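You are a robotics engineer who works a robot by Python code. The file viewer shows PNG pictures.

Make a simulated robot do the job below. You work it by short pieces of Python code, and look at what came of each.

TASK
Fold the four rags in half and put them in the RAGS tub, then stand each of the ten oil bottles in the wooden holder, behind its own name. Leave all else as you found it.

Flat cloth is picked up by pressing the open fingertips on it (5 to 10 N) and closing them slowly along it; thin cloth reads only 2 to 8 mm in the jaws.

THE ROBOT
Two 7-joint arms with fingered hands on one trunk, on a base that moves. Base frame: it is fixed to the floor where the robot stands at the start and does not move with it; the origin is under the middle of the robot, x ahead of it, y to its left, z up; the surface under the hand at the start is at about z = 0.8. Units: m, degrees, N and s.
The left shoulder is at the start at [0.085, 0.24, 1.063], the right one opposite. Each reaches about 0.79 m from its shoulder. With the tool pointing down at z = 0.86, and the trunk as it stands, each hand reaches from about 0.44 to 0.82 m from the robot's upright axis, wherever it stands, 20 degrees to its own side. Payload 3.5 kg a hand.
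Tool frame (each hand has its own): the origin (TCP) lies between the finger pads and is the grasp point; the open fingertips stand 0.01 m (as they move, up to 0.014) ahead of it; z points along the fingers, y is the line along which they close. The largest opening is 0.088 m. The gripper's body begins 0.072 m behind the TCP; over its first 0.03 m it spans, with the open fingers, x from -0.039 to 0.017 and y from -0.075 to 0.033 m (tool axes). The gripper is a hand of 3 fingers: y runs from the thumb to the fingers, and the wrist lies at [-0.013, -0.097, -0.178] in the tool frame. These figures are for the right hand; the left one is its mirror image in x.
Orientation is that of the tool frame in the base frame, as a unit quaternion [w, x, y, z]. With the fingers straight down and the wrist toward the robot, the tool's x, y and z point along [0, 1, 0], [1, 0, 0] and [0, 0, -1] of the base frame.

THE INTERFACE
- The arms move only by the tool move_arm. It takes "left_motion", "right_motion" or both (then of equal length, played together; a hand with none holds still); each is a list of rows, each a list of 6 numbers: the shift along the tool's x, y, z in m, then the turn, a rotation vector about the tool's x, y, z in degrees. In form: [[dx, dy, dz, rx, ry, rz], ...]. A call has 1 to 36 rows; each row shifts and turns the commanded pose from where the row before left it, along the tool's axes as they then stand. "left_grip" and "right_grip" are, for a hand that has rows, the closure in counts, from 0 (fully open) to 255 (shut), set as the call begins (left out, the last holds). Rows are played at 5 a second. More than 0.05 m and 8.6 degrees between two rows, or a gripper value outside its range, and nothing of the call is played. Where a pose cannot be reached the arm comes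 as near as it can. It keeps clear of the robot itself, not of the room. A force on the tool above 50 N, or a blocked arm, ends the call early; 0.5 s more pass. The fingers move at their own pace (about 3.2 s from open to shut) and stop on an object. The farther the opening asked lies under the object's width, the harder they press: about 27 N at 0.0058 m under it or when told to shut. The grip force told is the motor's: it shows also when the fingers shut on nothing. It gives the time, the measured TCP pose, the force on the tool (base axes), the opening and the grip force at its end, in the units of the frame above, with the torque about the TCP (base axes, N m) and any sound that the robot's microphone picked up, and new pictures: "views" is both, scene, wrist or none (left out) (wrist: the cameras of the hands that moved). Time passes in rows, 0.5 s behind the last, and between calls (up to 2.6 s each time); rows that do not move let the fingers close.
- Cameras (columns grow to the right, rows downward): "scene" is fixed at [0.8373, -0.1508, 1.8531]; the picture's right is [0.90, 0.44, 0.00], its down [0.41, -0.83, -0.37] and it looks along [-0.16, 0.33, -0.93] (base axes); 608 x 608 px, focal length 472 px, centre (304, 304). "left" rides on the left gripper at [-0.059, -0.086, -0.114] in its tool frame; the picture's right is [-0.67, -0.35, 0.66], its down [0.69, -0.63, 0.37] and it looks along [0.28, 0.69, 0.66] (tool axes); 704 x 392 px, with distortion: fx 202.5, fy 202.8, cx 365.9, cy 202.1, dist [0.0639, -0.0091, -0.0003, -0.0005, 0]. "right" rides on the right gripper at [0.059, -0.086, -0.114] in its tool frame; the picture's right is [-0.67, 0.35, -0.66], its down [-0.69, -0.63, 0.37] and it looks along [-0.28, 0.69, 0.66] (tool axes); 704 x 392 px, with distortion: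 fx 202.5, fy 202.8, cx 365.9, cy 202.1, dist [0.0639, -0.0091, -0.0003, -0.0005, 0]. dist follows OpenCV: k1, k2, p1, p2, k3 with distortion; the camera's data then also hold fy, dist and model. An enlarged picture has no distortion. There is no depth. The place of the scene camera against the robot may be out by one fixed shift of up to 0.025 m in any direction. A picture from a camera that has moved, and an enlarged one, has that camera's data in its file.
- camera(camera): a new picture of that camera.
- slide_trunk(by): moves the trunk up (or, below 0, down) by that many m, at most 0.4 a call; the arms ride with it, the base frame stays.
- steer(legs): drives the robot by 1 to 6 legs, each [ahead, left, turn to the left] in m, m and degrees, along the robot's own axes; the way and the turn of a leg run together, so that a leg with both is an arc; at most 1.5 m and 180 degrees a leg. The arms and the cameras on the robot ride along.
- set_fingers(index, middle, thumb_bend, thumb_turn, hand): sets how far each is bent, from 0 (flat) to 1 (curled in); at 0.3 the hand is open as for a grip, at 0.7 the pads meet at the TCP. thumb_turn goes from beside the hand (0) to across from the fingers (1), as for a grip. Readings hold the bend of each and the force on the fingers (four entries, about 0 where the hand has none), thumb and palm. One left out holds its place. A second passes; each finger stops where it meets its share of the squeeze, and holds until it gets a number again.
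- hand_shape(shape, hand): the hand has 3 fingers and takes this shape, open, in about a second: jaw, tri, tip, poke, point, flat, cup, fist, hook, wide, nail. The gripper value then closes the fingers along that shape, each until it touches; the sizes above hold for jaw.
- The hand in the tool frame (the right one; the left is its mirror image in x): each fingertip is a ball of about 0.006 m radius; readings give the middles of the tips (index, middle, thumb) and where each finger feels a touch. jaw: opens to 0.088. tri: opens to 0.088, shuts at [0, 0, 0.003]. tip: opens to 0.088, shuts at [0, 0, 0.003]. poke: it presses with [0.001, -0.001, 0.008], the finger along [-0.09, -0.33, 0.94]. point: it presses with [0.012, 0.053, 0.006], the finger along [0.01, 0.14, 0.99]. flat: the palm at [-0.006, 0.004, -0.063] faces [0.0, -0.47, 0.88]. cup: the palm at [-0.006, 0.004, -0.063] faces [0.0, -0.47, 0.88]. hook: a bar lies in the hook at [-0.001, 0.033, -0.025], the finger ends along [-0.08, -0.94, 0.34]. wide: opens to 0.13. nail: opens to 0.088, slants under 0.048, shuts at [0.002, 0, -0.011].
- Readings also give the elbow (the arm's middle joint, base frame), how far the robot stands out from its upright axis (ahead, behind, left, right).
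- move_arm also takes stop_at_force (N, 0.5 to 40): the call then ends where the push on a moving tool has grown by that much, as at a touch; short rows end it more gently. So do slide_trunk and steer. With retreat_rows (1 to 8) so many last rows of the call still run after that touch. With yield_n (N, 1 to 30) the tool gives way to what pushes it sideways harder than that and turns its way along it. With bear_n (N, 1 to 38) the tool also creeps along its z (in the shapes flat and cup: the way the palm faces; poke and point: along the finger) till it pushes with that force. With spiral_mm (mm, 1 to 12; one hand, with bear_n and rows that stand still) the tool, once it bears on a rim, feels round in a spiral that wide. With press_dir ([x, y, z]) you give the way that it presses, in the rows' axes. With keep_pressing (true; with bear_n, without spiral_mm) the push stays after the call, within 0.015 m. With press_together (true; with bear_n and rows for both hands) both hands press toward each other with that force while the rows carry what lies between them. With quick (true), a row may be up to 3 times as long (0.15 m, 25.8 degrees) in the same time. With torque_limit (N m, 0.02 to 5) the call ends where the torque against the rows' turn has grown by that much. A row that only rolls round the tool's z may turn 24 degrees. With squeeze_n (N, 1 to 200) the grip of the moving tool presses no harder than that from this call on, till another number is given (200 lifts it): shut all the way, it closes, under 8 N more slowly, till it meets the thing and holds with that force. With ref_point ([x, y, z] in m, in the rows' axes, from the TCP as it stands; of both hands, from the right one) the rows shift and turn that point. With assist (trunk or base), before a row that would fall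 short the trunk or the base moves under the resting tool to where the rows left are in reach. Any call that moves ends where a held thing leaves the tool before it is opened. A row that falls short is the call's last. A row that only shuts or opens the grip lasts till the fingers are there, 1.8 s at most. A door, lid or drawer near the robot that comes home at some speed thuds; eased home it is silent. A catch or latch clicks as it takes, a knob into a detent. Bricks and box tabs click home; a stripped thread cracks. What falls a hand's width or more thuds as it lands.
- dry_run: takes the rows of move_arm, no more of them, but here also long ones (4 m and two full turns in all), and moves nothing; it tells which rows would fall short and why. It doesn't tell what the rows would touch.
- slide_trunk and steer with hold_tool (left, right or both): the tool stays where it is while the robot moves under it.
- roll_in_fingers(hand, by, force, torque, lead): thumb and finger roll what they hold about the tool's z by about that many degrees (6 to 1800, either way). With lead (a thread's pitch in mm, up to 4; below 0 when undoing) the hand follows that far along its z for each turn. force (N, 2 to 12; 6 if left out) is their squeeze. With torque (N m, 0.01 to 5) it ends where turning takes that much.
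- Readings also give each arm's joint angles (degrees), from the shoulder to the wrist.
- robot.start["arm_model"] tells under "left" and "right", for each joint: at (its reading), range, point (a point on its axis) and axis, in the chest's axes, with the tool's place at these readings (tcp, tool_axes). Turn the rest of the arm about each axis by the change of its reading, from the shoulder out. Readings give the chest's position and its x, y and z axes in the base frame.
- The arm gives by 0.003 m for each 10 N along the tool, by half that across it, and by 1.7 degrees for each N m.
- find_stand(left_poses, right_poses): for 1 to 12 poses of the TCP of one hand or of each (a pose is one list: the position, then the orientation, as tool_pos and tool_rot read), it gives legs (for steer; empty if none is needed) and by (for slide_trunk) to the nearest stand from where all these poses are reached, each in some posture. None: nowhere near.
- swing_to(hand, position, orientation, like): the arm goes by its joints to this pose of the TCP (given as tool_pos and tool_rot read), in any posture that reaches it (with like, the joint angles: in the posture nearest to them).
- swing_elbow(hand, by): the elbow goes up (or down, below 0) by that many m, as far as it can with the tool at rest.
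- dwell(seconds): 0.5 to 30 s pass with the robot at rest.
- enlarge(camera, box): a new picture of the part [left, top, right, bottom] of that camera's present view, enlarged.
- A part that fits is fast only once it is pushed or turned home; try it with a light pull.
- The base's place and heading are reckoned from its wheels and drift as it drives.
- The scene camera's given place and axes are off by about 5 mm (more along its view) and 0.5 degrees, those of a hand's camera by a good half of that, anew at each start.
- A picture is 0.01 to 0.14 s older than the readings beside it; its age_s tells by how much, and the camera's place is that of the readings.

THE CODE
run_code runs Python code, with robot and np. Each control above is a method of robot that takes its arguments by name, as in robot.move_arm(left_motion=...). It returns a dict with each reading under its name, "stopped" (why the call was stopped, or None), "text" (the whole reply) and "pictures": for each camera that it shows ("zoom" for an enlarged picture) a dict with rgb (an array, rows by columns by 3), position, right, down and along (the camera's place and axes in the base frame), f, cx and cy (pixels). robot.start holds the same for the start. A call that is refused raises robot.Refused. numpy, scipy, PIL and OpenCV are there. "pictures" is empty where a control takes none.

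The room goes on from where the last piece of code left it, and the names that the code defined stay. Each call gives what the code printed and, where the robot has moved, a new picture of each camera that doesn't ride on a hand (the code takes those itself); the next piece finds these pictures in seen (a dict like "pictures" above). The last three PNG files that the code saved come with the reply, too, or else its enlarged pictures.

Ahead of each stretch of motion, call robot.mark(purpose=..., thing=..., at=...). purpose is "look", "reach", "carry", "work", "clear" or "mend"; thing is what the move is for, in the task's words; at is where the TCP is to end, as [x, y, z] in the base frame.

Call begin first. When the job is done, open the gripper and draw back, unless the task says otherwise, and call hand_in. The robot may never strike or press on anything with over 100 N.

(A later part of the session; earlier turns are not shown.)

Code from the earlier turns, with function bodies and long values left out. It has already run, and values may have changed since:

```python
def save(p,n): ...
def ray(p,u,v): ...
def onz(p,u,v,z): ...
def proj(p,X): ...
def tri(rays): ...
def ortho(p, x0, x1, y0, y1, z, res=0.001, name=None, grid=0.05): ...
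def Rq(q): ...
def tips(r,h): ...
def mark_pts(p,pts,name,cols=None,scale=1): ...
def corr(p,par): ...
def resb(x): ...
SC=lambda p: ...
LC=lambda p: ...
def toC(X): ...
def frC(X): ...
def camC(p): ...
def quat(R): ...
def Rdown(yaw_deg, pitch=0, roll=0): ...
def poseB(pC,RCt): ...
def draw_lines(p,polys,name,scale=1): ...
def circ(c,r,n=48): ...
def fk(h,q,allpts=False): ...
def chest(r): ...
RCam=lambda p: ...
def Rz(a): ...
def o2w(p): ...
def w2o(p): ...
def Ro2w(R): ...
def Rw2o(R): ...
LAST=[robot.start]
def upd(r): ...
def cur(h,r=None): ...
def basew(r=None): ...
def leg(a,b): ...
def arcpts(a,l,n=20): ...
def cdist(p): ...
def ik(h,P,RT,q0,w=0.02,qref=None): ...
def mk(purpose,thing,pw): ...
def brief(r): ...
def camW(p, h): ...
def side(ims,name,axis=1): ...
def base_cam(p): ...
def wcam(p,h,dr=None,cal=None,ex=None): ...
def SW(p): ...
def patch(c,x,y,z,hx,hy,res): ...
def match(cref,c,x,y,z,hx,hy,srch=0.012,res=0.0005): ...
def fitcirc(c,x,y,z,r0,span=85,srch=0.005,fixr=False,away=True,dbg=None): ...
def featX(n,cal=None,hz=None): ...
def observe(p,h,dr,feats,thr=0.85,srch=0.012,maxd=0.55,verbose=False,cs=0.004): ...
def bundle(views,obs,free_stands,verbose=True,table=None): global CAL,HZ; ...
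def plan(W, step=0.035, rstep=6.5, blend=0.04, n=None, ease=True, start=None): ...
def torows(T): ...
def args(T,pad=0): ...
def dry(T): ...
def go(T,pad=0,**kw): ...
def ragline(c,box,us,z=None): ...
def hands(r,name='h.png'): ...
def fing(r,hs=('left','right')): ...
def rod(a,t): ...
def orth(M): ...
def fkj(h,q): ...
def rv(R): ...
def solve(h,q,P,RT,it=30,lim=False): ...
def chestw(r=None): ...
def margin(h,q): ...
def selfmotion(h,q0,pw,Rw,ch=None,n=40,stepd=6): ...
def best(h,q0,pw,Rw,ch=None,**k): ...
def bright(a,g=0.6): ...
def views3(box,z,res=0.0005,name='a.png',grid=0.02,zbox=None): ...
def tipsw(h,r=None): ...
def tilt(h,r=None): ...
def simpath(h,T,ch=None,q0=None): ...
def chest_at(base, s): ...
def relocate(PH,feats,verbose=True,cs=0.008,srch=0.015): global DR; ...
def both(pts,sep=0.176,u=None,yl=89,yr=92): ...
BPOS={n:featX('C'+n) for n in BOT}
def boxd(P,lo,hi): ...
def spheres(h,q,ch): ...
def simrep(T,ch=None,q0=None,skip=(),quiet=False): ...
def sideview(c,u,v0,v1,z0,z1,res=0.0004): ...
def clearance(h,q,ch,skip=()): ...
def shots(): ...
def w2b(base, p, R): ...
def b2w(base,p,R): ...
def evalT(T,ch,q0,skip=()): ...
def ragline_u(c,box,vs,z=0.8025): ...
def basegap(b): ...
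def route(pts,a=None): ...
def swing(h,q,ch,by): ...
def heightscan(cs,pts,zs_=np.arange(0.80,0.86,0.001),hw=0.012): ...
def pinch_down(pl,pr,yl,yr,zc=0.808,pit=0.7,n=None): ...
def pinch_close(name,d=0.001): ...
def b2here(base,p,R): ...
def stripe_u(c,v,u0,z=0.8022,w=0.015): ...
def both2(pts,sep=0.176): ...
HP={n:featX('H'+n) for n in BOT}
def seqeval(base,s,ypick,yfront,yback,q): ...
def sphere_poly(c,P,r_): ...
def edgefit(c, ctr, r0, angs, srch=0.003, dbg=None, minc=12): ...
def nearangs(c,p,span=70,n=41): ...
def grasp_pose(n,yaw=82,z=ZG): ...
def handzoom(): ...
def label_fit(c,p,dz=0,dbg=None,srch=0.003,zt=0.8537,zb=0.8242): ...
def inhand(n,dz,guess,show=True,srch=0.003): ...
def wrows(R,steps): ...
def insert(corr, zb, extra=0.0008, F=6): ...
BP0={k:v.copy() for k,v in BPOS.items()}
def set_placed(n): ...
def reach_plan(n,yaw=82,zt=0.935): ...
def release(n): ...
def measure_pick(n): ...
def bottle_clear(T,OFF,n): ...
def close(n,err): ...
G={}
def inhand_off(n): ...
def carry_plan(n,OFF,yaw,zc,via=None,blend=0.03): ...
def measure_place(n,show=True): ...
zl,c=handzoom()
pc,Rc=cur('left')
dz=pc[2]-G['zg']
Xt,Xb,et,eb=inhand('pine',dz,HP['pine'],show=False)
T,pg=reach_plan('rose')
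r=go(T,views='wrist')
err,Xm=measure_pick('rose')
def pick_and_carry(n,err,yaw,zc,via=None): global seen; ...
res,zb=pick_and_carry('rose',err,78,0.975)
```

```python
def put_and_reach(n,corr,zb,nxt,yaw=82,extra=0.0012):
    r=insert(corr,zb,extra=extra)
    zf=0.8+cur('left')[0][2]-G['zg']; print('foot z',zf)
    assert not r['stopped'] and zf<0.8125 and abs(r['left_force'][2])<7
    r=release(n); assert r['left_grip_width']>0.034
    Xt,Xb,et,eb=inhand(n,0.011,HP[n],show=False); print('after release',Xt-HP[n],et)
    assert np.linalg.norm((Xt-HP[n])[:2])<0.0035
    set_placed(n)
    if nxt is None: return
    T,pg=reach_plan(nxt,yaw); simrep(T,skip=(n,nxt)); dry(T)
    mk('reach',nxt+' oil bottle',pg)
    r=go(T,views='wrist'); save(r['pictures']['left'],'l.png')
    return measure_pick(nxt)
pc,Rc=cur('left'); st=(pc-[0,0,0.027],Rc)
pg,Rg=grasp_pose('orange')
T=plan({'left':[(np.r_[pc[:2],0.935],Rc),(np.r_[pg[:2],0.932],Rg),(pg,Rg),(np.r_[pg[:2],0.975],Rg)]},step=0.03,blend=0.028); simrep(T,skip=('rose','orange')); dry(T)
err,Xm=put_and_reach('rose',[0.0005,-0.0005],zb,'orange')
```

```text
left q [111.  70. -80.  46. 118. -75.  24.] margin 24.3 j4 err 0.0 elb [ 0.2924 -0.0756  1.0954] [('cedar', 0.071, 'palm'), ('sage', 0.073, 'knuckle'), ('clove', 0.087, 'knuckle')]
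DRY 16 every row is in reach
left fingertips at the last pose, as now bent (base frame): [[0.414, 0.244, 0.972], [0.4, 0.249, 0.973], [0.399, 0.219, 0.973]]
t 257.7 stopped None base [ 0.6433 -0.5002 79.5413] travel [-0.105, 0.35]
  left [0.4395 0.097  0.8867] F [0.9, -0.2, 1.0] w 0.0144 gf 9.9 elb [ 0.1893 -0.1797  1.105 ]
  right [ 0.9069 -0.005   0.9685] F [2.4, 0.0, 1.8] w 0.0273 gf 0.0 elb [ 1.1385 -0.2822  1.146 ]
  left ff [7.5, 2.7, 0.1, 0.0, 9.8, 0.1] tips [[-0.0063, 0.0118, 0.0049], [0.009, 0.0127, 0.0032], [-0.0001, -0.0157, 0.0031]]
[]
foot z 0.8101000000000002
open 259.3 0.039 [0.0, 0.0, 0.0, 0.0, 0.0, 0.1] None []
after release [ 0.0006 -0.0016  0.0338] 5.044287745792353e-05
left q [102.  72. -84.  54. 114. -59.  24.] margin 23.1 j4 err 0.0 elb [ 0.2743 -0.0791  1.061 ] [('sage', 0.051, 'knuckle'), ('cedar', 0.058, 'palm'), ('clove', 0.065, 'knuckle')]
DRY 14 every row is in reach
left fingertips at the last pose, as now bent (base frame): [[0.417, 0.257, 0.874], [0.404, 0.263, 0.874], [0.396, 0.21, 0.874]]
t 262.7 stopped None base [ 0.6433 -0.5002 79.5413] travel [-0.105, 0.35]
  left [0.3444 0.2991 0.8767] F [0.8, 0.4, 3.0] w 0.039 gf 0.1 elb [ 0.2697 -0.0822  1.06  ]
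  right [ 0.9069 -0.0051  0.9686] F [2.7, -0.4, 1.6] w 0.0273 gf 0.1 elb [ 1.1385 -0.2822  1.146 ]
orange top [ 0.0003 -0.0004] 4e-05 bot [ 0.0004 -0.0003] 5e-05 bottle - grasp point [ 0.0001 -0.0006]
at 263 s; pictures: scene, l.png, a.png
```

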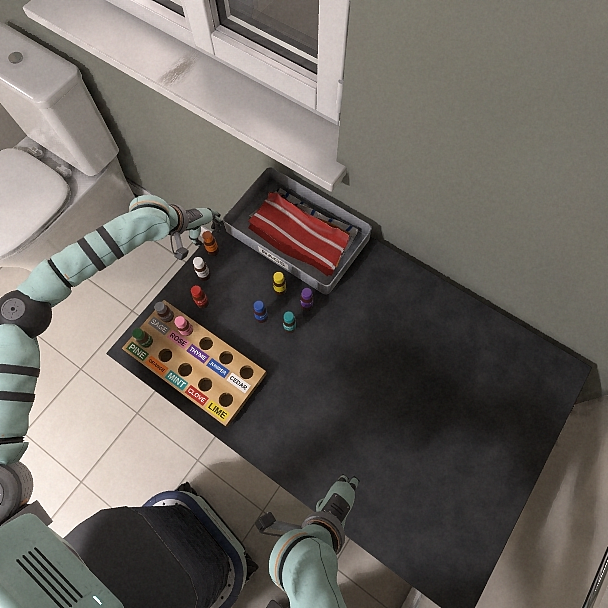

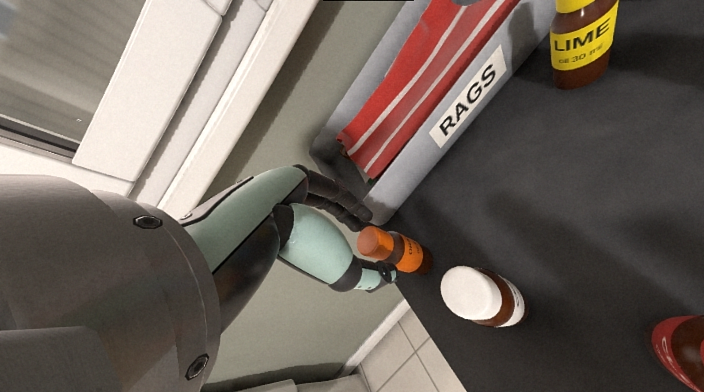

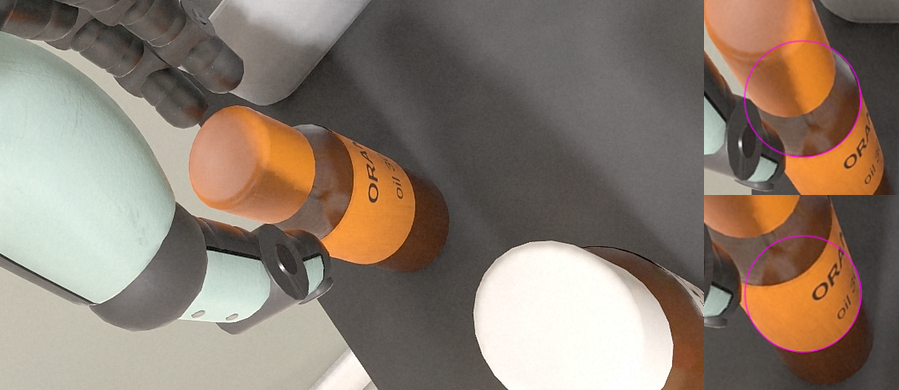

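```python
ZF=0.8105
AIM=np.array([0.0003,-0.0008,0])
def carry_plan(n,OFF,yaw,zc,via=None,blend=0.03):
    p0,R0=cur('left'); R1=Rdown(yaw); H=HP[n]+AIM
    pe=np.array([H[0],H[1],0.8323+0.006])-R1@OFF
    z0,z1=zc if hasattr(zc,'__len__') else (zc,zc)
    W=[(np.r_[p0[:2],z0],R0)]
    if via is not None: W.append((np.array(via),Rdown((yaw+82)/2)))
    W+=[(np.r_[pe[:2],z1],R1),(pe,R1)]
    return plan({'left':W},step=0.032,blend=blend),pe
res,zb=pick_and_carry('orange',err,72,(0.980,0.988)); print(zb)
```

```text
closed 264.6 0.0153 9.7 [5.7, 3.2, 0.0, 0.1, 9.5, 0.1] None
in hand [0.0009 0.0002 0.0766] top-bot [0.0001 0.0007] 2.8016038045836078e-05 3.537194400081434e-05
18 [(0.014, 'rose'), (0.014, 'sage'), (0.022, 'cedar')]
left q [113. 110. -86. 135.  99. -68.  69.] margin 8.6 j4 err 0.0 elb [ 0.1644 -0.2366  1.1109] [('cedar', 0.058, 'palm'), ('pine', 0.073, 'knuckle'), ('rimF', 0.075, 'knuckle')]
DRY 17 every row is in reach
left fingertips at the last pose, as now bent (base frame): [[0.456, -0.044, 0.912], [0.441, -0.038, 0.911], [0.437, -0.067, 0.912]]
t 268.4 stopped None base [ 0.6433 -0.5002 79.5413] travel [-0.105, 0.35]
  left [0.4368 0.022  0.9144] F [0.3, -0.6, 0.6] w 0.0153 gf 10.1 elb [ 0.1629 -0.2396  1.11  ]
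  right [ 0.9067 -0.0049  0.9685] F [2.8, 0.0, 1.3] w 0.0273 gf 0.1 elb [ 1.1383 -0.2812  1.145 ]
  left ff [5.5, 4.7, 0.0, 0.1, 9.6, 0.1] tips [[-0.005, 0.0151, 0.0032], [0.0085, 0.0119, 0.0029], [-0.0004, -0.0136, 0.0029]]
hand foot-hole [-0.0009  0.    ] label low-hole [-0.0006  0.0002] lean deg [0.6 0.5] hole-HP [ 0.0005 -0.0012] fit [0.     0.0001 0.0001]
scene foot-hole [-0.0011 -0.0004] label low-hole [-0.001  -0.0002] lean deg [0.3 0.5] hole-HP [0.0004 0.    ] fit [0.     0.     0.0001]
0.8378
at 268 s; pictures: scene, a.png
```

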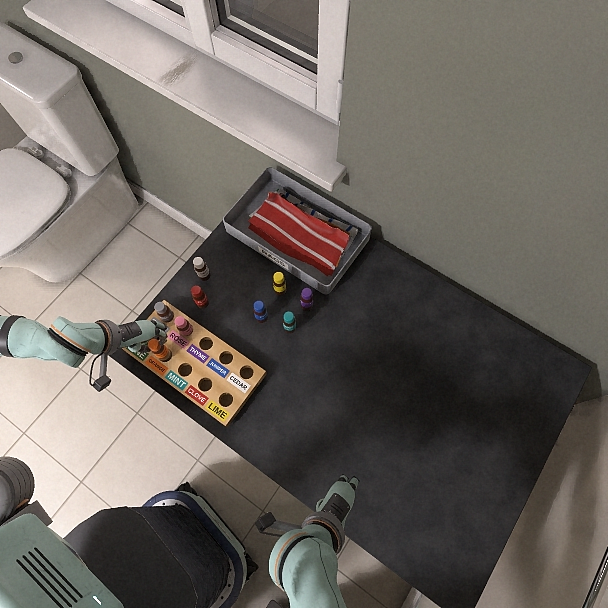

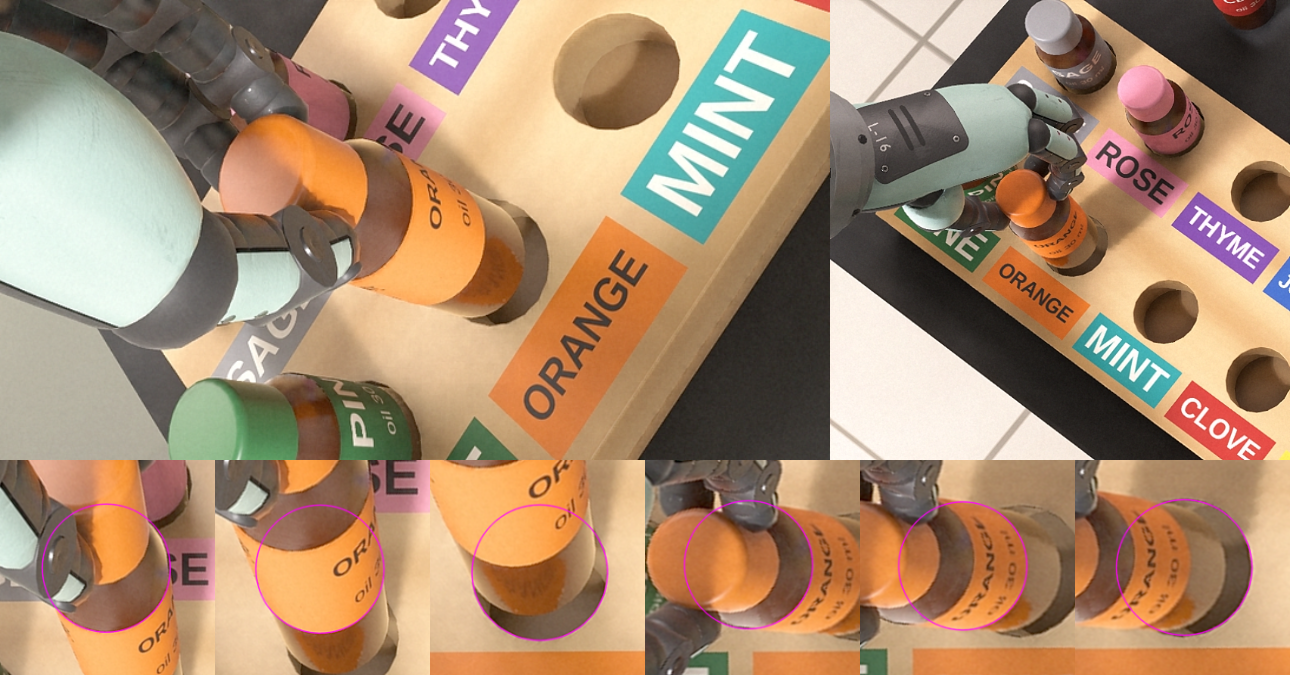

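```python
def precheck(n,nxt,yaw=82,lift=(0,0,0.975)):
    pc,Rc=cur('left'); pg,Rg=grasp_pose(nxt,yaw)
    T=plan({'left':[(np.r_[pc[:2],0.935],Rc),(np.r_[pg[:2],0.932],Rg),(pg,Rg),(np.r_[pg[:2],0]+lift,Rg)]},step=0.03,blend=[0.028,0.028,0]); simrep(T,skip=(n,nxt)); dry(T)
for yaw in (72,82,90): precheck('orange','thyme',yaw)
```

```text
left q [119.  30. -75.  17. 112. -77.  27.] margin 8.6 j4 err 0.0 elb [ 0.4968 -0.0415  1.0906] [('mint', 0.066, 'palm'), ('lime', 0.069, 'knuckle'), ('pine', 0.072, 'knuckle')]
DRY 20 every row is in reach
left fingertips at the last pose, as now bent (base frame): [[0.691, 0.211, 0.972], [0.677, 0.215, 0.972], [0.673, 0.187, 0.972]]
left q [119.  31. -78.  21. 107. -79.  42.] margin 8.6 j4 err 0.0 elb [ 0.4955 -0.0416  1.0921] [('mint', 0.065, 'palm'), ('lime', 0.068, 'knuckle'), ('pine', 0.072, 'knuckle')]
DRY 20 every row is in reach
left fingertips at the last pose, as now bent (base frame): [[0.689, 0.212, 0.972], [0.675, 0.214, 0.972], [0.675, 0.186, 0.972]]
left q [120.  27. -79.  17. 104. -81.  51.] margin 8.6 j4 err 0.0 elb [ 0.5121 -0.0453  1.0919] [('mint', 0.065, 'palm'), ('lime', 0.067, 'knuckle'), ('pine', 0.072, 'knuckle')]
DRY 20 every row is in reach
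left fingertips at the last pose, as now bent (base frame): [[0.687, 0.214, 0.972], [0.673, 0.213, 0.972], [0.677, 0.186, 0.972]]
at 268 s; pictures: scene
```

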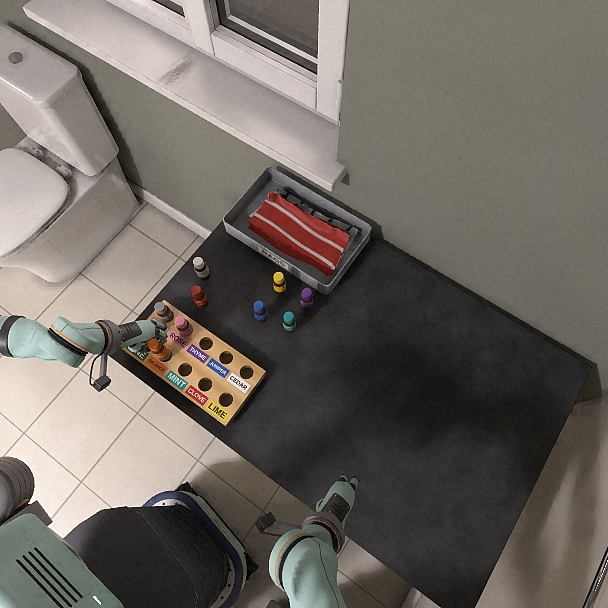

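```python
err,Xm=put_and_reach('orange',[0.0009,0.0001],zb,'thyme',extra=0.0010)
```

```text
t 270.9 stopped None base [ 0.6433 -0.5002 79.5413] travel [-0.105, 0.35]
  left [0.4373 0.0219 0.8864] F [-0.2, 0.3, 1.8] w 0.0153 gf 10.0 elb [ 0.1639 -0.2343  1.106 ]
  right [ 0.9068 -0.0051  0.9686] F [2.8, 0.1, 1.2] w 0.0273 gf 0.0 elb [ 1.1383 -0.2812  1.145 ]
  left ff [5.6, 4.7, 0.0, 0.0, 9.7, 0.0] tips [[-0.005, 0.0151, 0.0032], [0.0085, 0.0119, 0.0029], [-0.0004, -0.0136, 0.0029]]
[]
foot z 0.8098
open 272.3 0.0372 [0.0, 0.0, 0.0, 0.0, 0.1, 0.0] None []
after release [ 0.0004 -0.0016  0.0338] 3.960250351743924e-05
left q [110.  36. -82.  38.  99. -68.  51.] margin 7.3 j4 err 0.0 elb [ 0.455  -0.0298  1.048 ] [('pine', 0.049, 'knuckle'), ('rose', 0.053, 'knuckle'), ('mint', 0.057, 'palm')]
DRY 18 every row is in reach
left fingertips at the last pose, as now bent (base frame): [[0.693, 0.223, 0.873], [0.679, 0.226, 0.873], [0.671, 0.174, 0.873]]
t 276.9 stopped None base [ 0.6433 -0.5002 79.5413] travel [-0.105, 0.35]
  left [0.6214 0.3158 0.8759] F [2.3, 0.0, 2.8] w 0.0378 gf 0.0 elb [ 0.4501 -0.0299  1.052 ]
  right [ 0.9074 -0.0051  0.9684] F [2.4, -0.5, 2.0] w 0.0273 gf 0.1 elb [ 1.1385 -0.2822  1.146 ]
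thyme top [ 0.0013 -0.0003] 7e-05 bot [ 0.0013 -0.0003] 5e-05 bottle - grasp point [ 0.0015 -0.0012]
at 277 s; pictures: scene, l.png, a.png
```

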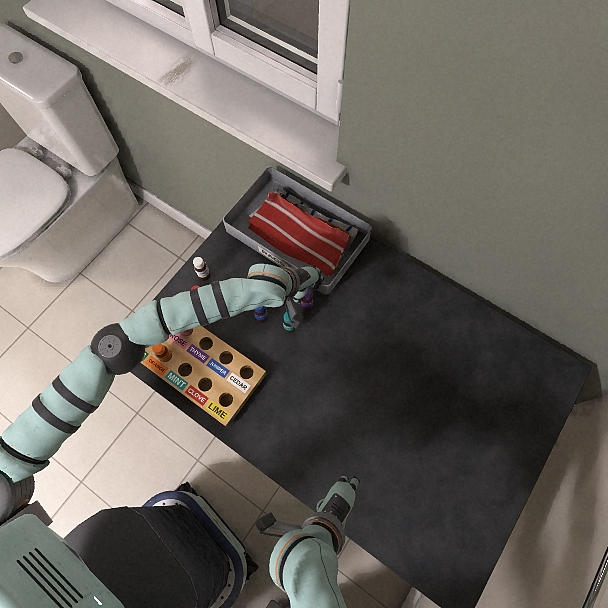

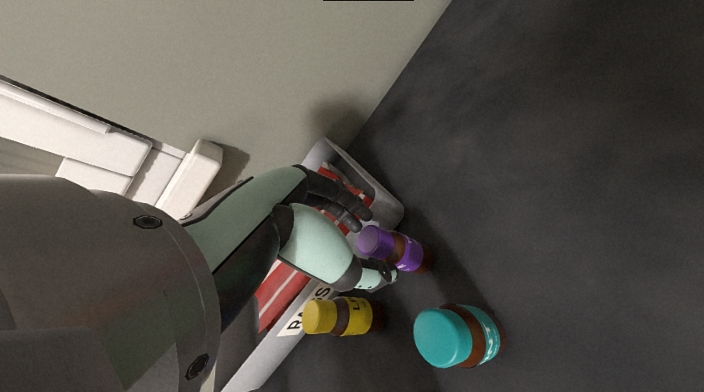

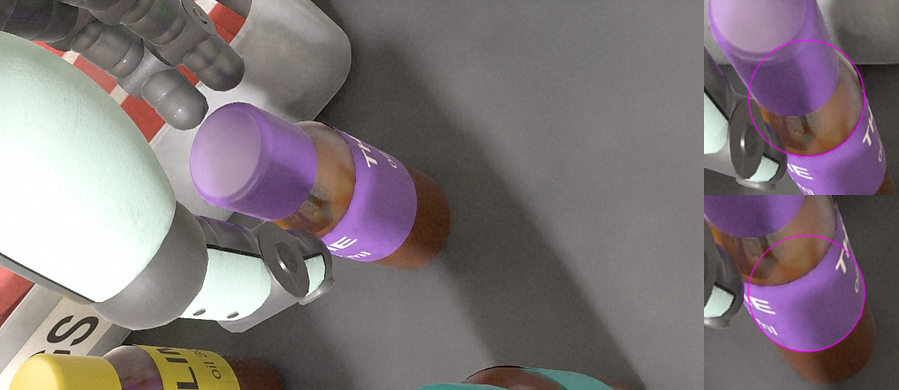

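```python
res,zb=pick_and_carry('thyme',err*0.85,78,0.975); print(zb)
```

```text
closed 277.9 0.0141 0.1 [1.5, 0.4, 0.0, 0.0, 2.0, 0.0] None
Traceback (most recent call last):
  File "code129", line 1, in <module>
    res,zb=pick_and_carry('thyme',err*0.85,78,0.975); print(zb)
           ~~~~~~~~~~~~~~^^^^^^^^^^^^^^^^^^^^^^^^^^^
  File "code124", line 3, in pick_and_carry
    r=close(n,err); assert 0.012<r['left_grip_width']<0.021 and r['left_finger_force']>4
                           ^^^^^^^^^^^^^^^^^^^^^^^^^^^^^^^^^^^^^^^^^^^^^^^^^^^^^^^^^^^^^
AssertionError
at 278 s; pictures: scene
```

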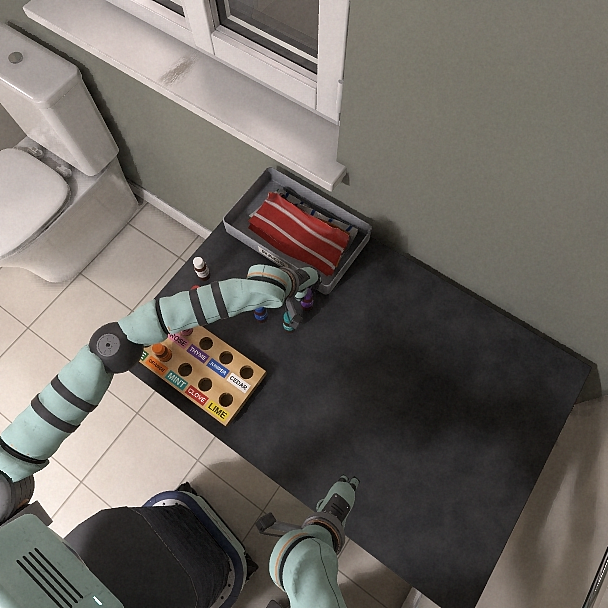

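```python
def close(n,err):
    pc,Rc=cur('left'); e=np.r_[err,0] if np.linalg.norm(err)>0.0009 else None
    rows=[[0.]*6]*3 if e is None else wrows(Rc,[e]+[[0,0,0]]*6)
    r=upd(robot.move_arm(left_motion=rows,left_grip=255,squeeze_n=10))
    print('closed',r['time'],r['left_grip_width'],r['left_finger_force'],r['left_finger forces'],r['stopped'])
    return r
def carry(n,yaw,zc,via=None):
    global seen
    r=LAST[0]; assert 0.012<r['left_grip_width']<0.021 and r['left_finger_force']>4
    OFF=inhand_off(n)
    T,pe=carry_plan(n,OFF,yaw,zc,via); bc=bottle_clear(T,OFF,n); print(len(T['left']),bc); simrep(T,skip=(n,)); dry(T)
    assert bc[0][0]>0.009
    mk('carry',n+' oil bottle',pe-[0,0,0.028])
    r=go(T,pad=1,views='both'); seen=r['pictures']; fing(r,['left'])
    return measure_place(n)
def pick_and_carry(n,err,yaw,zc,via=None):
    close(n,err); return carry(n,yaw,zc,via)
r=upd(robot.dwell(seconds=0.5)); print(r['time'],r['left_grip_width'],r['left_finger_force'],r['left_finger forces'])
res,zb=carry('thyme',78,0.975); print(zb)
```

```text
278.4 0.0138 6.8 [5.4, 1.7, 0.1, 0.0, 7.6, 0.0]
in hand [0.0008 0.0008 0.0758] top-bot [0.0003 0.0003] 4.480956566647529e-05 4.053496831587372e-05
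17 [(0.016, 'juniper'), (0.017, 'mint'), (0.028, 'rose')]
left q [114.  90. -86. 121.  95. -75.  82.] margin 23.5 j4 err 0.0 elb [ 0.2167 -0.1455  1.1127] [('mint', 0.057, 'palm'), ('lime', 0.062, 'knuckle'), ('rimF', 0.068, 'knuckle')]
DRY 16 every row is in reach
left fingertips at the last pose, as now bent (base frame): [[0.526, 0.019, 0.91], [0.511, 0.023, 0.911], [0.51, -0.006, 0.911]]
t 282.6 stopped None base [ 0.6433 -0.5002 79.5413] travel [-0.105, 0.35]
  left [0.495  0.096  0.9135] F [0.5, 0.5, 1.1] w 0.0135 gf 9.9 elb [ 0.2175 -0.1459  1.116 ]
  right [ 0.907  -0.0051  0.9685] F [1.6, -0.2, 1.2] w 0.0273 gf 0.1 elb [ 1.1385 -0.2822  1.145 ]
  left ff [8.1, 3.0, 0.1, 0.0, 10.3, 0.0] tips [[-0.0055, 0.0148, 0.0038], [0.0089, 0.012, 0.0025], [-0.0011, -0.0146, 0.0028]]
hand foot-hole [-0.0005  0.0002] label low-hole [0.     0.0002] lean deg [1.2 0.1] hole-HP [ 0.0011 -0.0007] fit [0.0001 0.0001 0.0001]
scene foot-hole [-0.0009 -0.0006] label low-hole [-0.0004 -0.0003] lean deg [1.1 0.8] hole-HP [ 0.0004 -0.0001] fit [0.0001 0.0001 0.0001]
0.8377
at 283 s; pictures: scene, a.png
```

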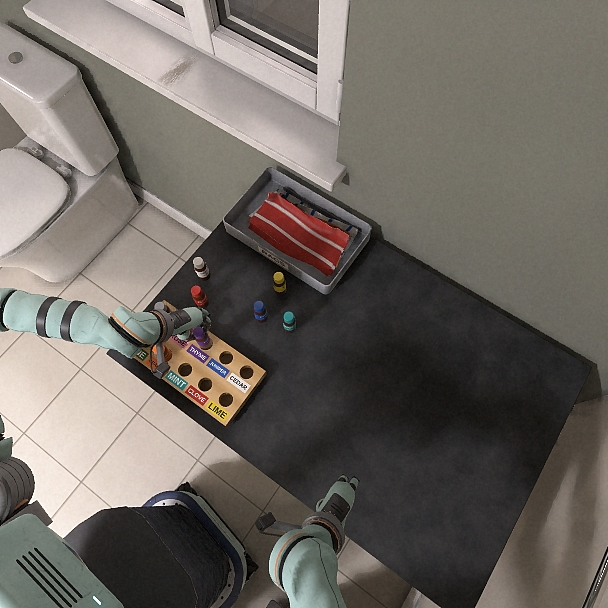

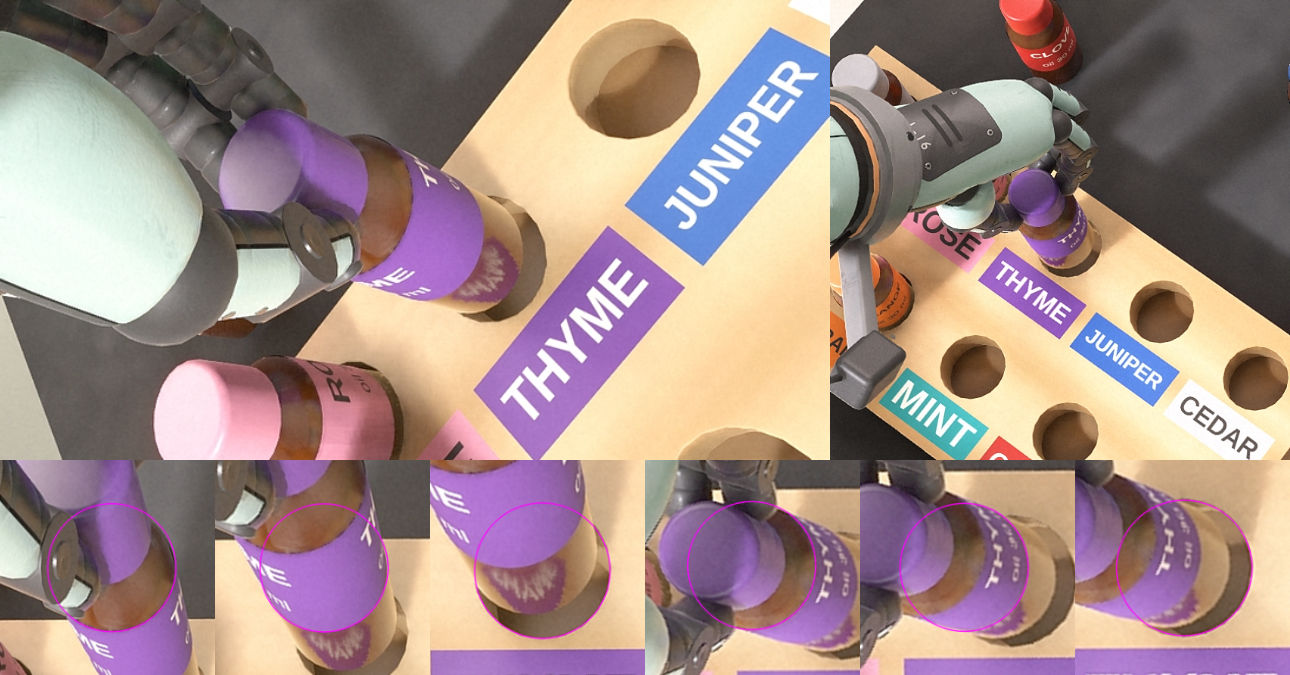

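```python
for k in ('mint','juniper','lime'): BPOS[k]=BP0[k]+[0.0011,-0.0004,0]
for k in ('clove','cedar'): BPOS[k]=BP0[k]+[0.0005,-0.0004,0]
err,Xm=put_and_reach('thyme',[0.0005,0.0001],zb,'mint',extra=0.0010)
```

```text
t 285.1 stopped None base [ 0.6432 -0.5001 79.5413] travel [-0.105, 0.35]
  left [0.4949 0.0958 0.8859] F [0.0, 0.3, 2.5] w 0.0123 gf 10.0 elb [ 0.2168 -0.142   1.106 ]
  right [ 0.9069 -0.0051  0.9686] F [1.3, -0.3, 1.4] w 0.0273 gf 0.0 elb [ 1.1385 -0.2822  1.145 ]
  left ff [7.7, 3.3, 0.0, 0.0, 10.1, 0.0] tips [[-0.0055, 0.0148, 0.0038], [0.0099, 0.0125, 0.0026], [0.0007, -0.0138, 0.0043]]
[]
foot z 0.8101
open 286.5 0.0384 [0.0, 0.1, 0.1, 0.0, 0.0, 0.0] None []
after release [ 0.0003 -0.0007  0.0338] 0.00013724310919854127
left q [112.  51. -88.  72.  94. -70.  75.] margin 22.5 j4 err 0.0 elb [ 0.382  -0.0384  1.0779] [('rose', 0.048, 'knuckle'), ('juniper', 0.059, 'knuckle'), ('orange', 0.064, 'palm')]
DRY 13 every row is in reach
left fingertips at the last pose, as now bent (base frame): [[0.681, 0.154, 0.873], [0.667, 0.158, 0.873], [0.66, 0.105, 0.874]]
t 289.4 stopped None base [ 0.6433 -0.5002 79.5413] travel [-0.105, 0.35]
  left [0.6233 0.2463 0.8765] F [0.7, 0.3, 1.4] w 0.0387 gf 0.0 elb [ 0.3796 -0.0391  1.078 ]
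  right [ 0.9073 -0.0051  0.9685] F [1.9, -1.2, 1.3] w 0.0273 gf 0.0 elb [ 1.1385 -0.2822  1.144 ]
mint top [ 0.0014 -0.0003] 5e-05 bot [ 0.0014 -0.0003] 5e-05 bottle - grasp point [-0.0001 -0.0012]
at 289 s; pictures: scene, l.png, a.png
```

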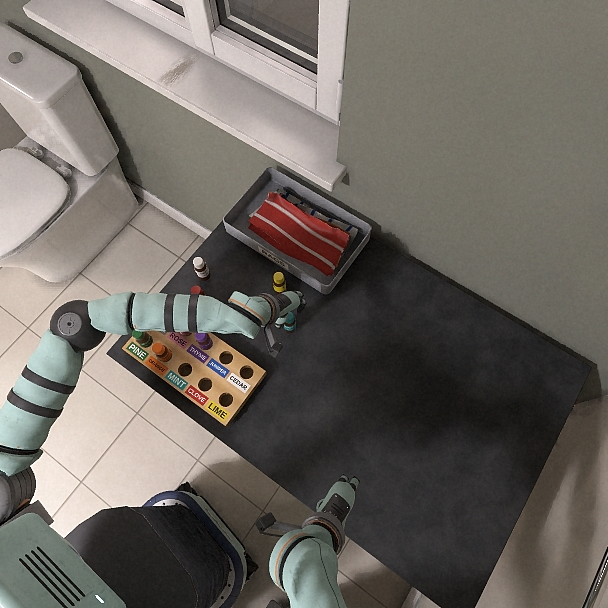

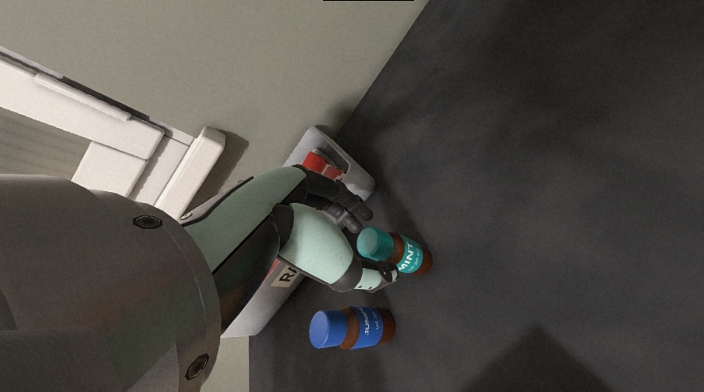

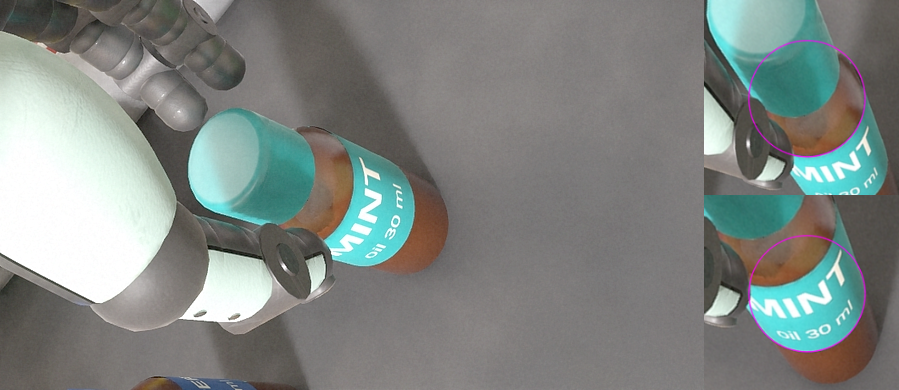

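```python
AIM=np.array([0.0008,-0.0008,0])
res,zb=pick_and_carry('mint',err,72,(0.955,0.982)); print(zb)
```

```text
closed 291.1 0.0129 7.9 [6.1, 2.2, 0.0, 0.0, 8.0, 0.0] None
in hand [ 0.0016 -0.0014  0.0765] top-bot [-0.0002 -0.0001] 6.733152100539021e-05 4.2484245953466546e-05
16 [(0.009, 'thyme'), (0.022, 'juniper'), (0.029, 'orange')]
left q [118.  98. -87. 136.  96. -75.  84.] margin 8.2 j4 err 0.0 elb [ 0.1932 -0.1816  1.1172] [('juniper', 0.059, 'knuckle'), ('lime', 0.071, 'knuckle'), ('orange', 0.073, 'knuckle')]
DRY 15 every row is in reach
left fingertips at the last pose, as now bent (base frame): [[0.514, -0.057, 0.911], [0.5, -0.051, 0.912], [0.495, -0.08, 0.912]]
Traceback (most recent call last):
  File "code132", line 2, in <module>
    res,zb=pick_and_carry('mint',err,72,(0.955,0.982)); print(zb)
           ~~~~~~~~~~~~~~^^^^^^^^^^^^^^^^^^^^^^^^^^^^^
  File "code130", line 17, in pick_and_carry
    close(n,err); return carry(n,yaw,zc,via)
                         ~~~~~^^^^^^^^^^^^^^
  File "code130", line 12, in carry
    assert bc[0][0]>0.009
           ^^^^^^^^^^^^^^
AssertionError
at 291 s; pictures: scene, a.png
```

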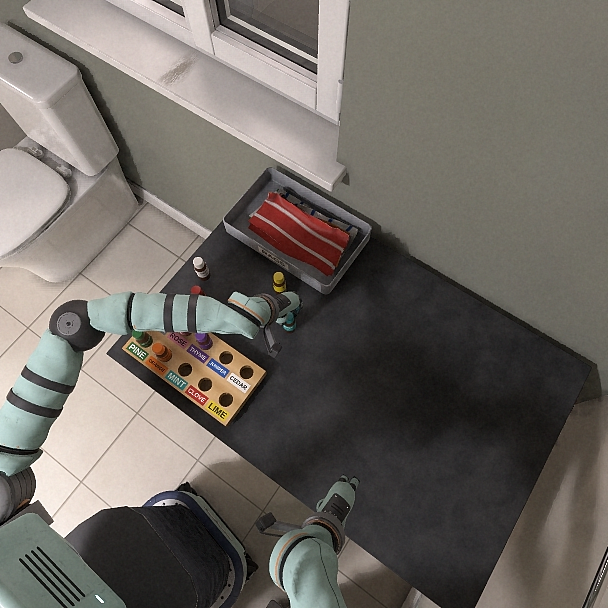

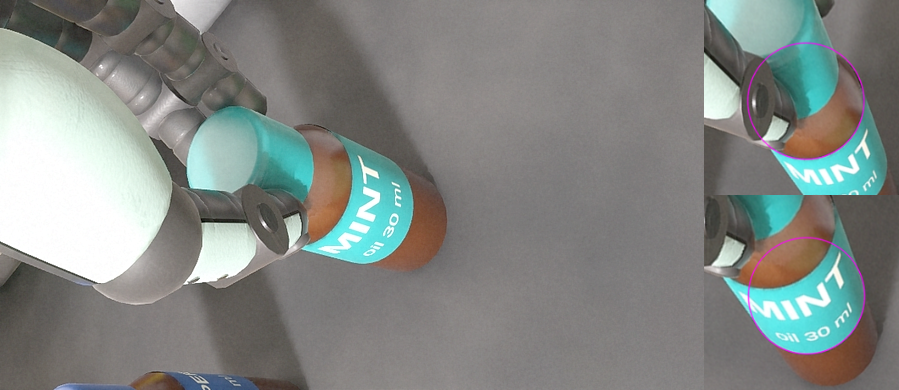

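```python
res,zb=carry('mint',72,(0.970,0.988)); print(zb)
```

```text
in hand [ 0.0016 -0.0014  0.0765] top-bot [-0.0002 -0.0001] 6.458790337478953e-05 4.466333138359452e-05
17 [(0.015, 'thyme'), (0.026, 'juniper'), (0.029, 'orange')]
left q [118.  98. -87. 136.  96. -75.  84.] margin 8.2 j4 err 0.0 elb [ 0.1932 -0.1816  1.1172] [('juniper', 0.059, 'knuckle'), ('lime', 0.071, 'knuckle'), ('orange', 0.073, 'knuckle')]
DRY 16 every row is in reach
left fingertips at the last pose, as now bent (base frame): [[0.513, -0.057, 0.911], [0.5, -0.051, 0.912], [0.495, -0.08, 0.912]]
t 294.6 stopped None base [ 0.6433 -0.5002 79.5413] travel [-0.105, 0.35]
  left [0.4964 0.0222 0.9149] F [-0.4, 0.2, 1.5] w 0.0132 gf 10.1 elb [ 0.1908 -0.1825  1.116 ]
  right [ 0.9068 -0.0052  0.9689] F [2.2, -1.4, 0.7] w 0.0273 gf 0.1 elb [ 1.1385 -0.2821  1.146 ]
  left ff [9.4, 3.0, 0.0, 0.0, 11.0, 0.1] tips [[-0.0043, 0.0116, 0.0041], [0.0088, 0.0101, 0.0036], [-0.001, -0.0165, 0.0026]]
hand foot-hole [-0.0011 -0.0014] label low-hole [-0.0006 -0.0017] lean deg [ 1.1 -0.5] hole-HP [ 0.001  -0.0011] fit [0.0001 0.0001 0.    ]
scene foot-hole [-0.0014 -0.0016] label low-hole [-0.001  -0.0019] lean deg [ 1.1 -0.6] hole-HP [ 0.0004 -0.    ] fit [0.0001 0.0001 0.0001]
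0.8384000000000001
at 295 s; pictures: scene, a.png
```

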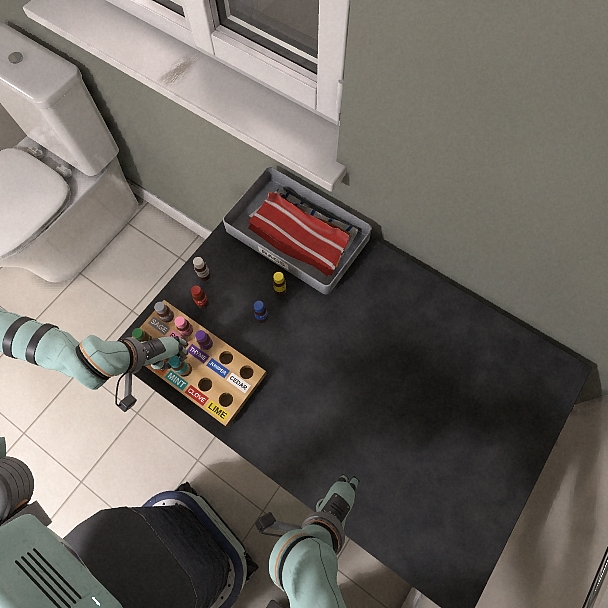

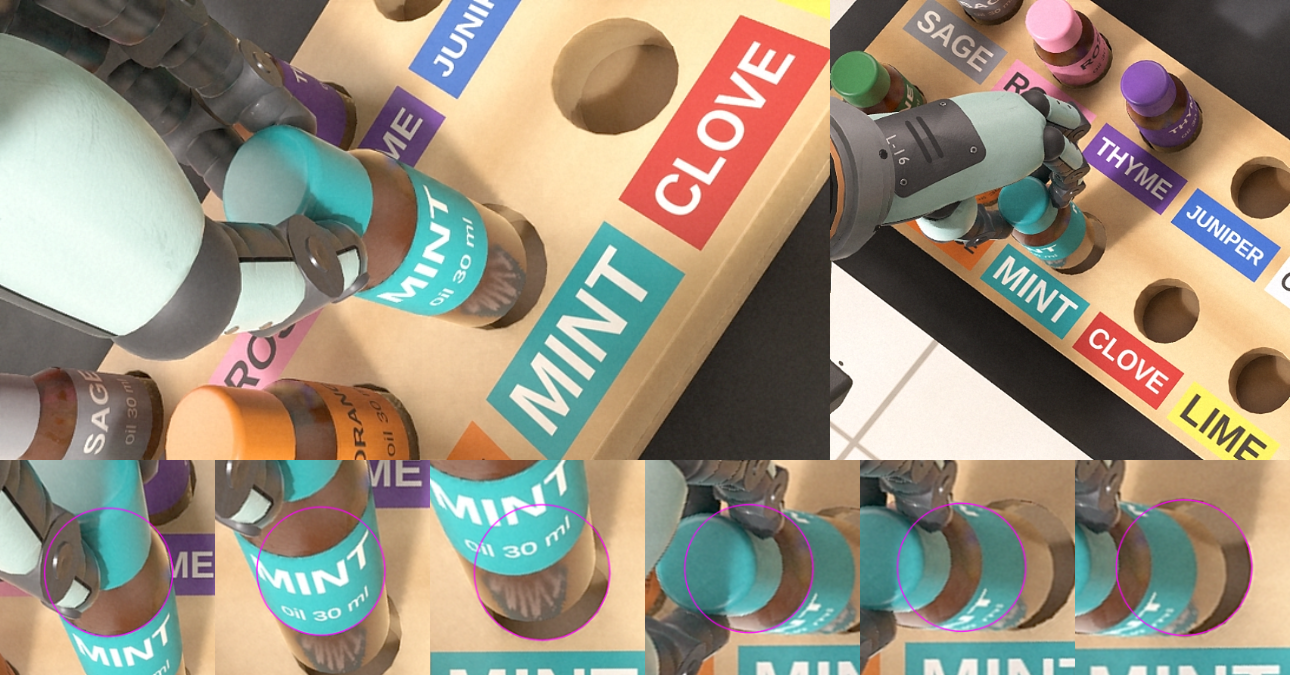

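```python
err,Xm=put_and_reach('mint',[0.0011,0.00155],zb,'juniper',extra=0.0008)
```

```text
t 297.0 stopped None base [ 0.6432 -0.5001 79.5413] travel [-0.105, 0.35]
  left [0.4976 0.0237 0.8865] F [1.2, 0.4, 2.9] w 0.0114 gf 10.1 elb [ 0.1936 -0.1758  1.111 ]
  right [ 0.907  -0.0052  0.9689] F [1.6, -1.6, 0.4] w 0.0273 gf 0.0 elb [ 1.1385 -0.2822  1.145 ]
  left ff [9.1, 2.8, 0.0, 0.0, 10.9, 0.1] tips [[-0.0043, 0.0116, 0.0041], [0.01, 0.0108, 0.0033], [0.0003, -0.0171, 0.003]]
[]
foot z 0.81
open 298.4 0.0384 [0.0, 0.1, 0.0, 0.0, 0.0, 0.1] None []
after release [ 0.0022 -0.0019  0.0338] 5.5582468725424994e-05
left q [112.  64. -90.  85.  93. -68.  74.] margin 7.0 j4 err 0.0 elb [ 0.3176 -0.0606  1.087 ] [('orange', 0.051, 'knuckle'), ('thyme', 0.051, 'knuckle'), ('lime', 0.059, 'knuckle')]
DRY 13 every row is in reach
left fingertips at the last pose, as now bent (base frame): [[0.61, 0.148, 0.872], [0.596, 0.153, 0.872], [0.588, 0.1, 0.872]]
t 301.3 stopped None base [ 0.6433 -0.5002 79.5413] travel [-0.105, 0.35]
  left [0.5534 0.2272 0.875 ] F [0.7, 2.1, 1.6] w 0.0399 gf 0.1 elb [ 0.3146 -0.0615  1.084 ]
  right [ 0.9072 -0.0052  0.9688] F [1.3, -1.9, 0.5] w 0.0273 gf 0.1 elb [ 1.1385 -0.2822  1.145 ]
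juniper top [ 0.001  -0.0005] 5e-05 bot [ 0.0011 -0.0004] 7e-05 bottle - grasp point [-0.0003 -0.    ]
at 301 s; pictures: scene, l.png, a.png
```

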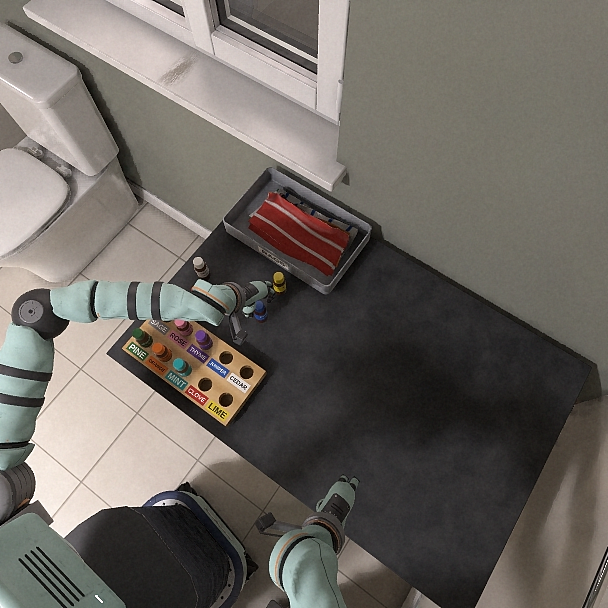

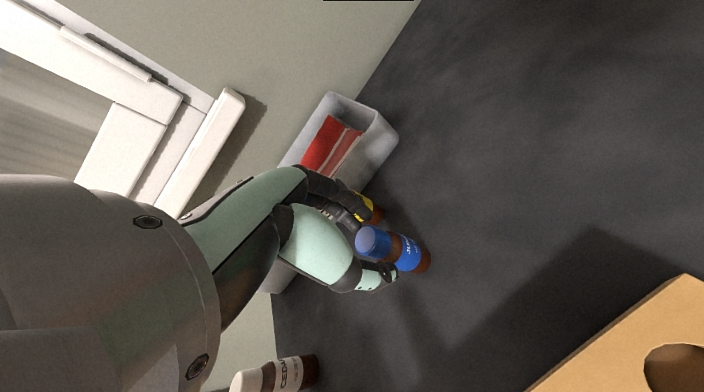

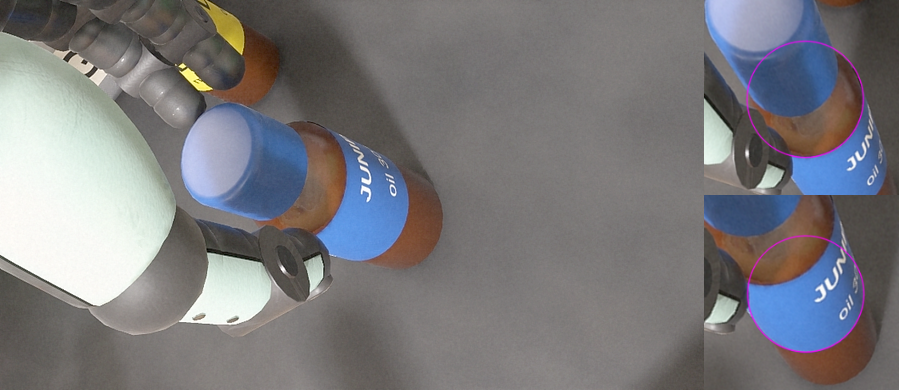

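```python
res,zb=pick_and_carry('juniper',err,78,(0.940,0.945)); print(zb)
```

```text
closed 303.3 0.0162 10.5 [5.7, 3.2, 0.1, 0.1, 9.5, 0.1] None
in hand [ 0.0019 -0.0005  0.0753] top-bot [-0.0001  0.    ] 4.7872205832482154e-05 5.836231592840427e-05
11 [(0.017, 'holder'), (0.029, 'thyme'), (0.053, 'lime')]
left q [119.  79. -89. 118.  95. -78.  92.] margin 25.8 j4 err 0.0 elb [ 0.2586 -0.1078  1.1213] [('lime', 0.058, 'knuckle'), ('thyme', 0.072, 'knuckle'), ('mint', 0.088, 'palm')]
DRY 10 every row is in reach
left fingertips at the last pose, as now bent (base frame): [[0.583, 0.007, 0.911], [0.569, 0.012, 0.911], [0.567, -0.018, 0.912]]
t 305.7 stopped None base [ 0.6432 -0.5001 79.5413] travel [-0.105, 0.35]
  left [0.5539 0.0966 0.9136] F [0.2, 0.3, 1.8] w 0.0162 gf 10.3 elb [ 0.2582 -0.1077  1.122 ]
  right [ 0.907  -0.0053  0.9689] F [1.5, -2.4, 1.8] w 0.0273 gf 0.0 elb [ 1.1385 -0.2822  1.146 ]
  left ff [5.6, 3.1, 0.0, 0.0, 9.4, 0.0] tips [[-0.0057, 0.013, 0.0031], [0.0107, 0.0118, 0.003], [0.0001, -0.0162, 0.0015]]
hand foot-hole [ 0.0002 -0.0007] label low-hole [ 0.     -0.0006] lean deg [-0.3  0.2] hole-HP [ 0.0014 -0.0012] fit [0.     0.0001 0.    ]
scene foot-hole [-0.0001 -0.0012] label low-hole [-0.0002 -0.0009] lean deg [-0.3  0.7] hole-HP [ 0.0004 -0.0001] fit [0.     0.0001 0.0001]
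0.8383
at 306 s; pictures: scene, a.png
```

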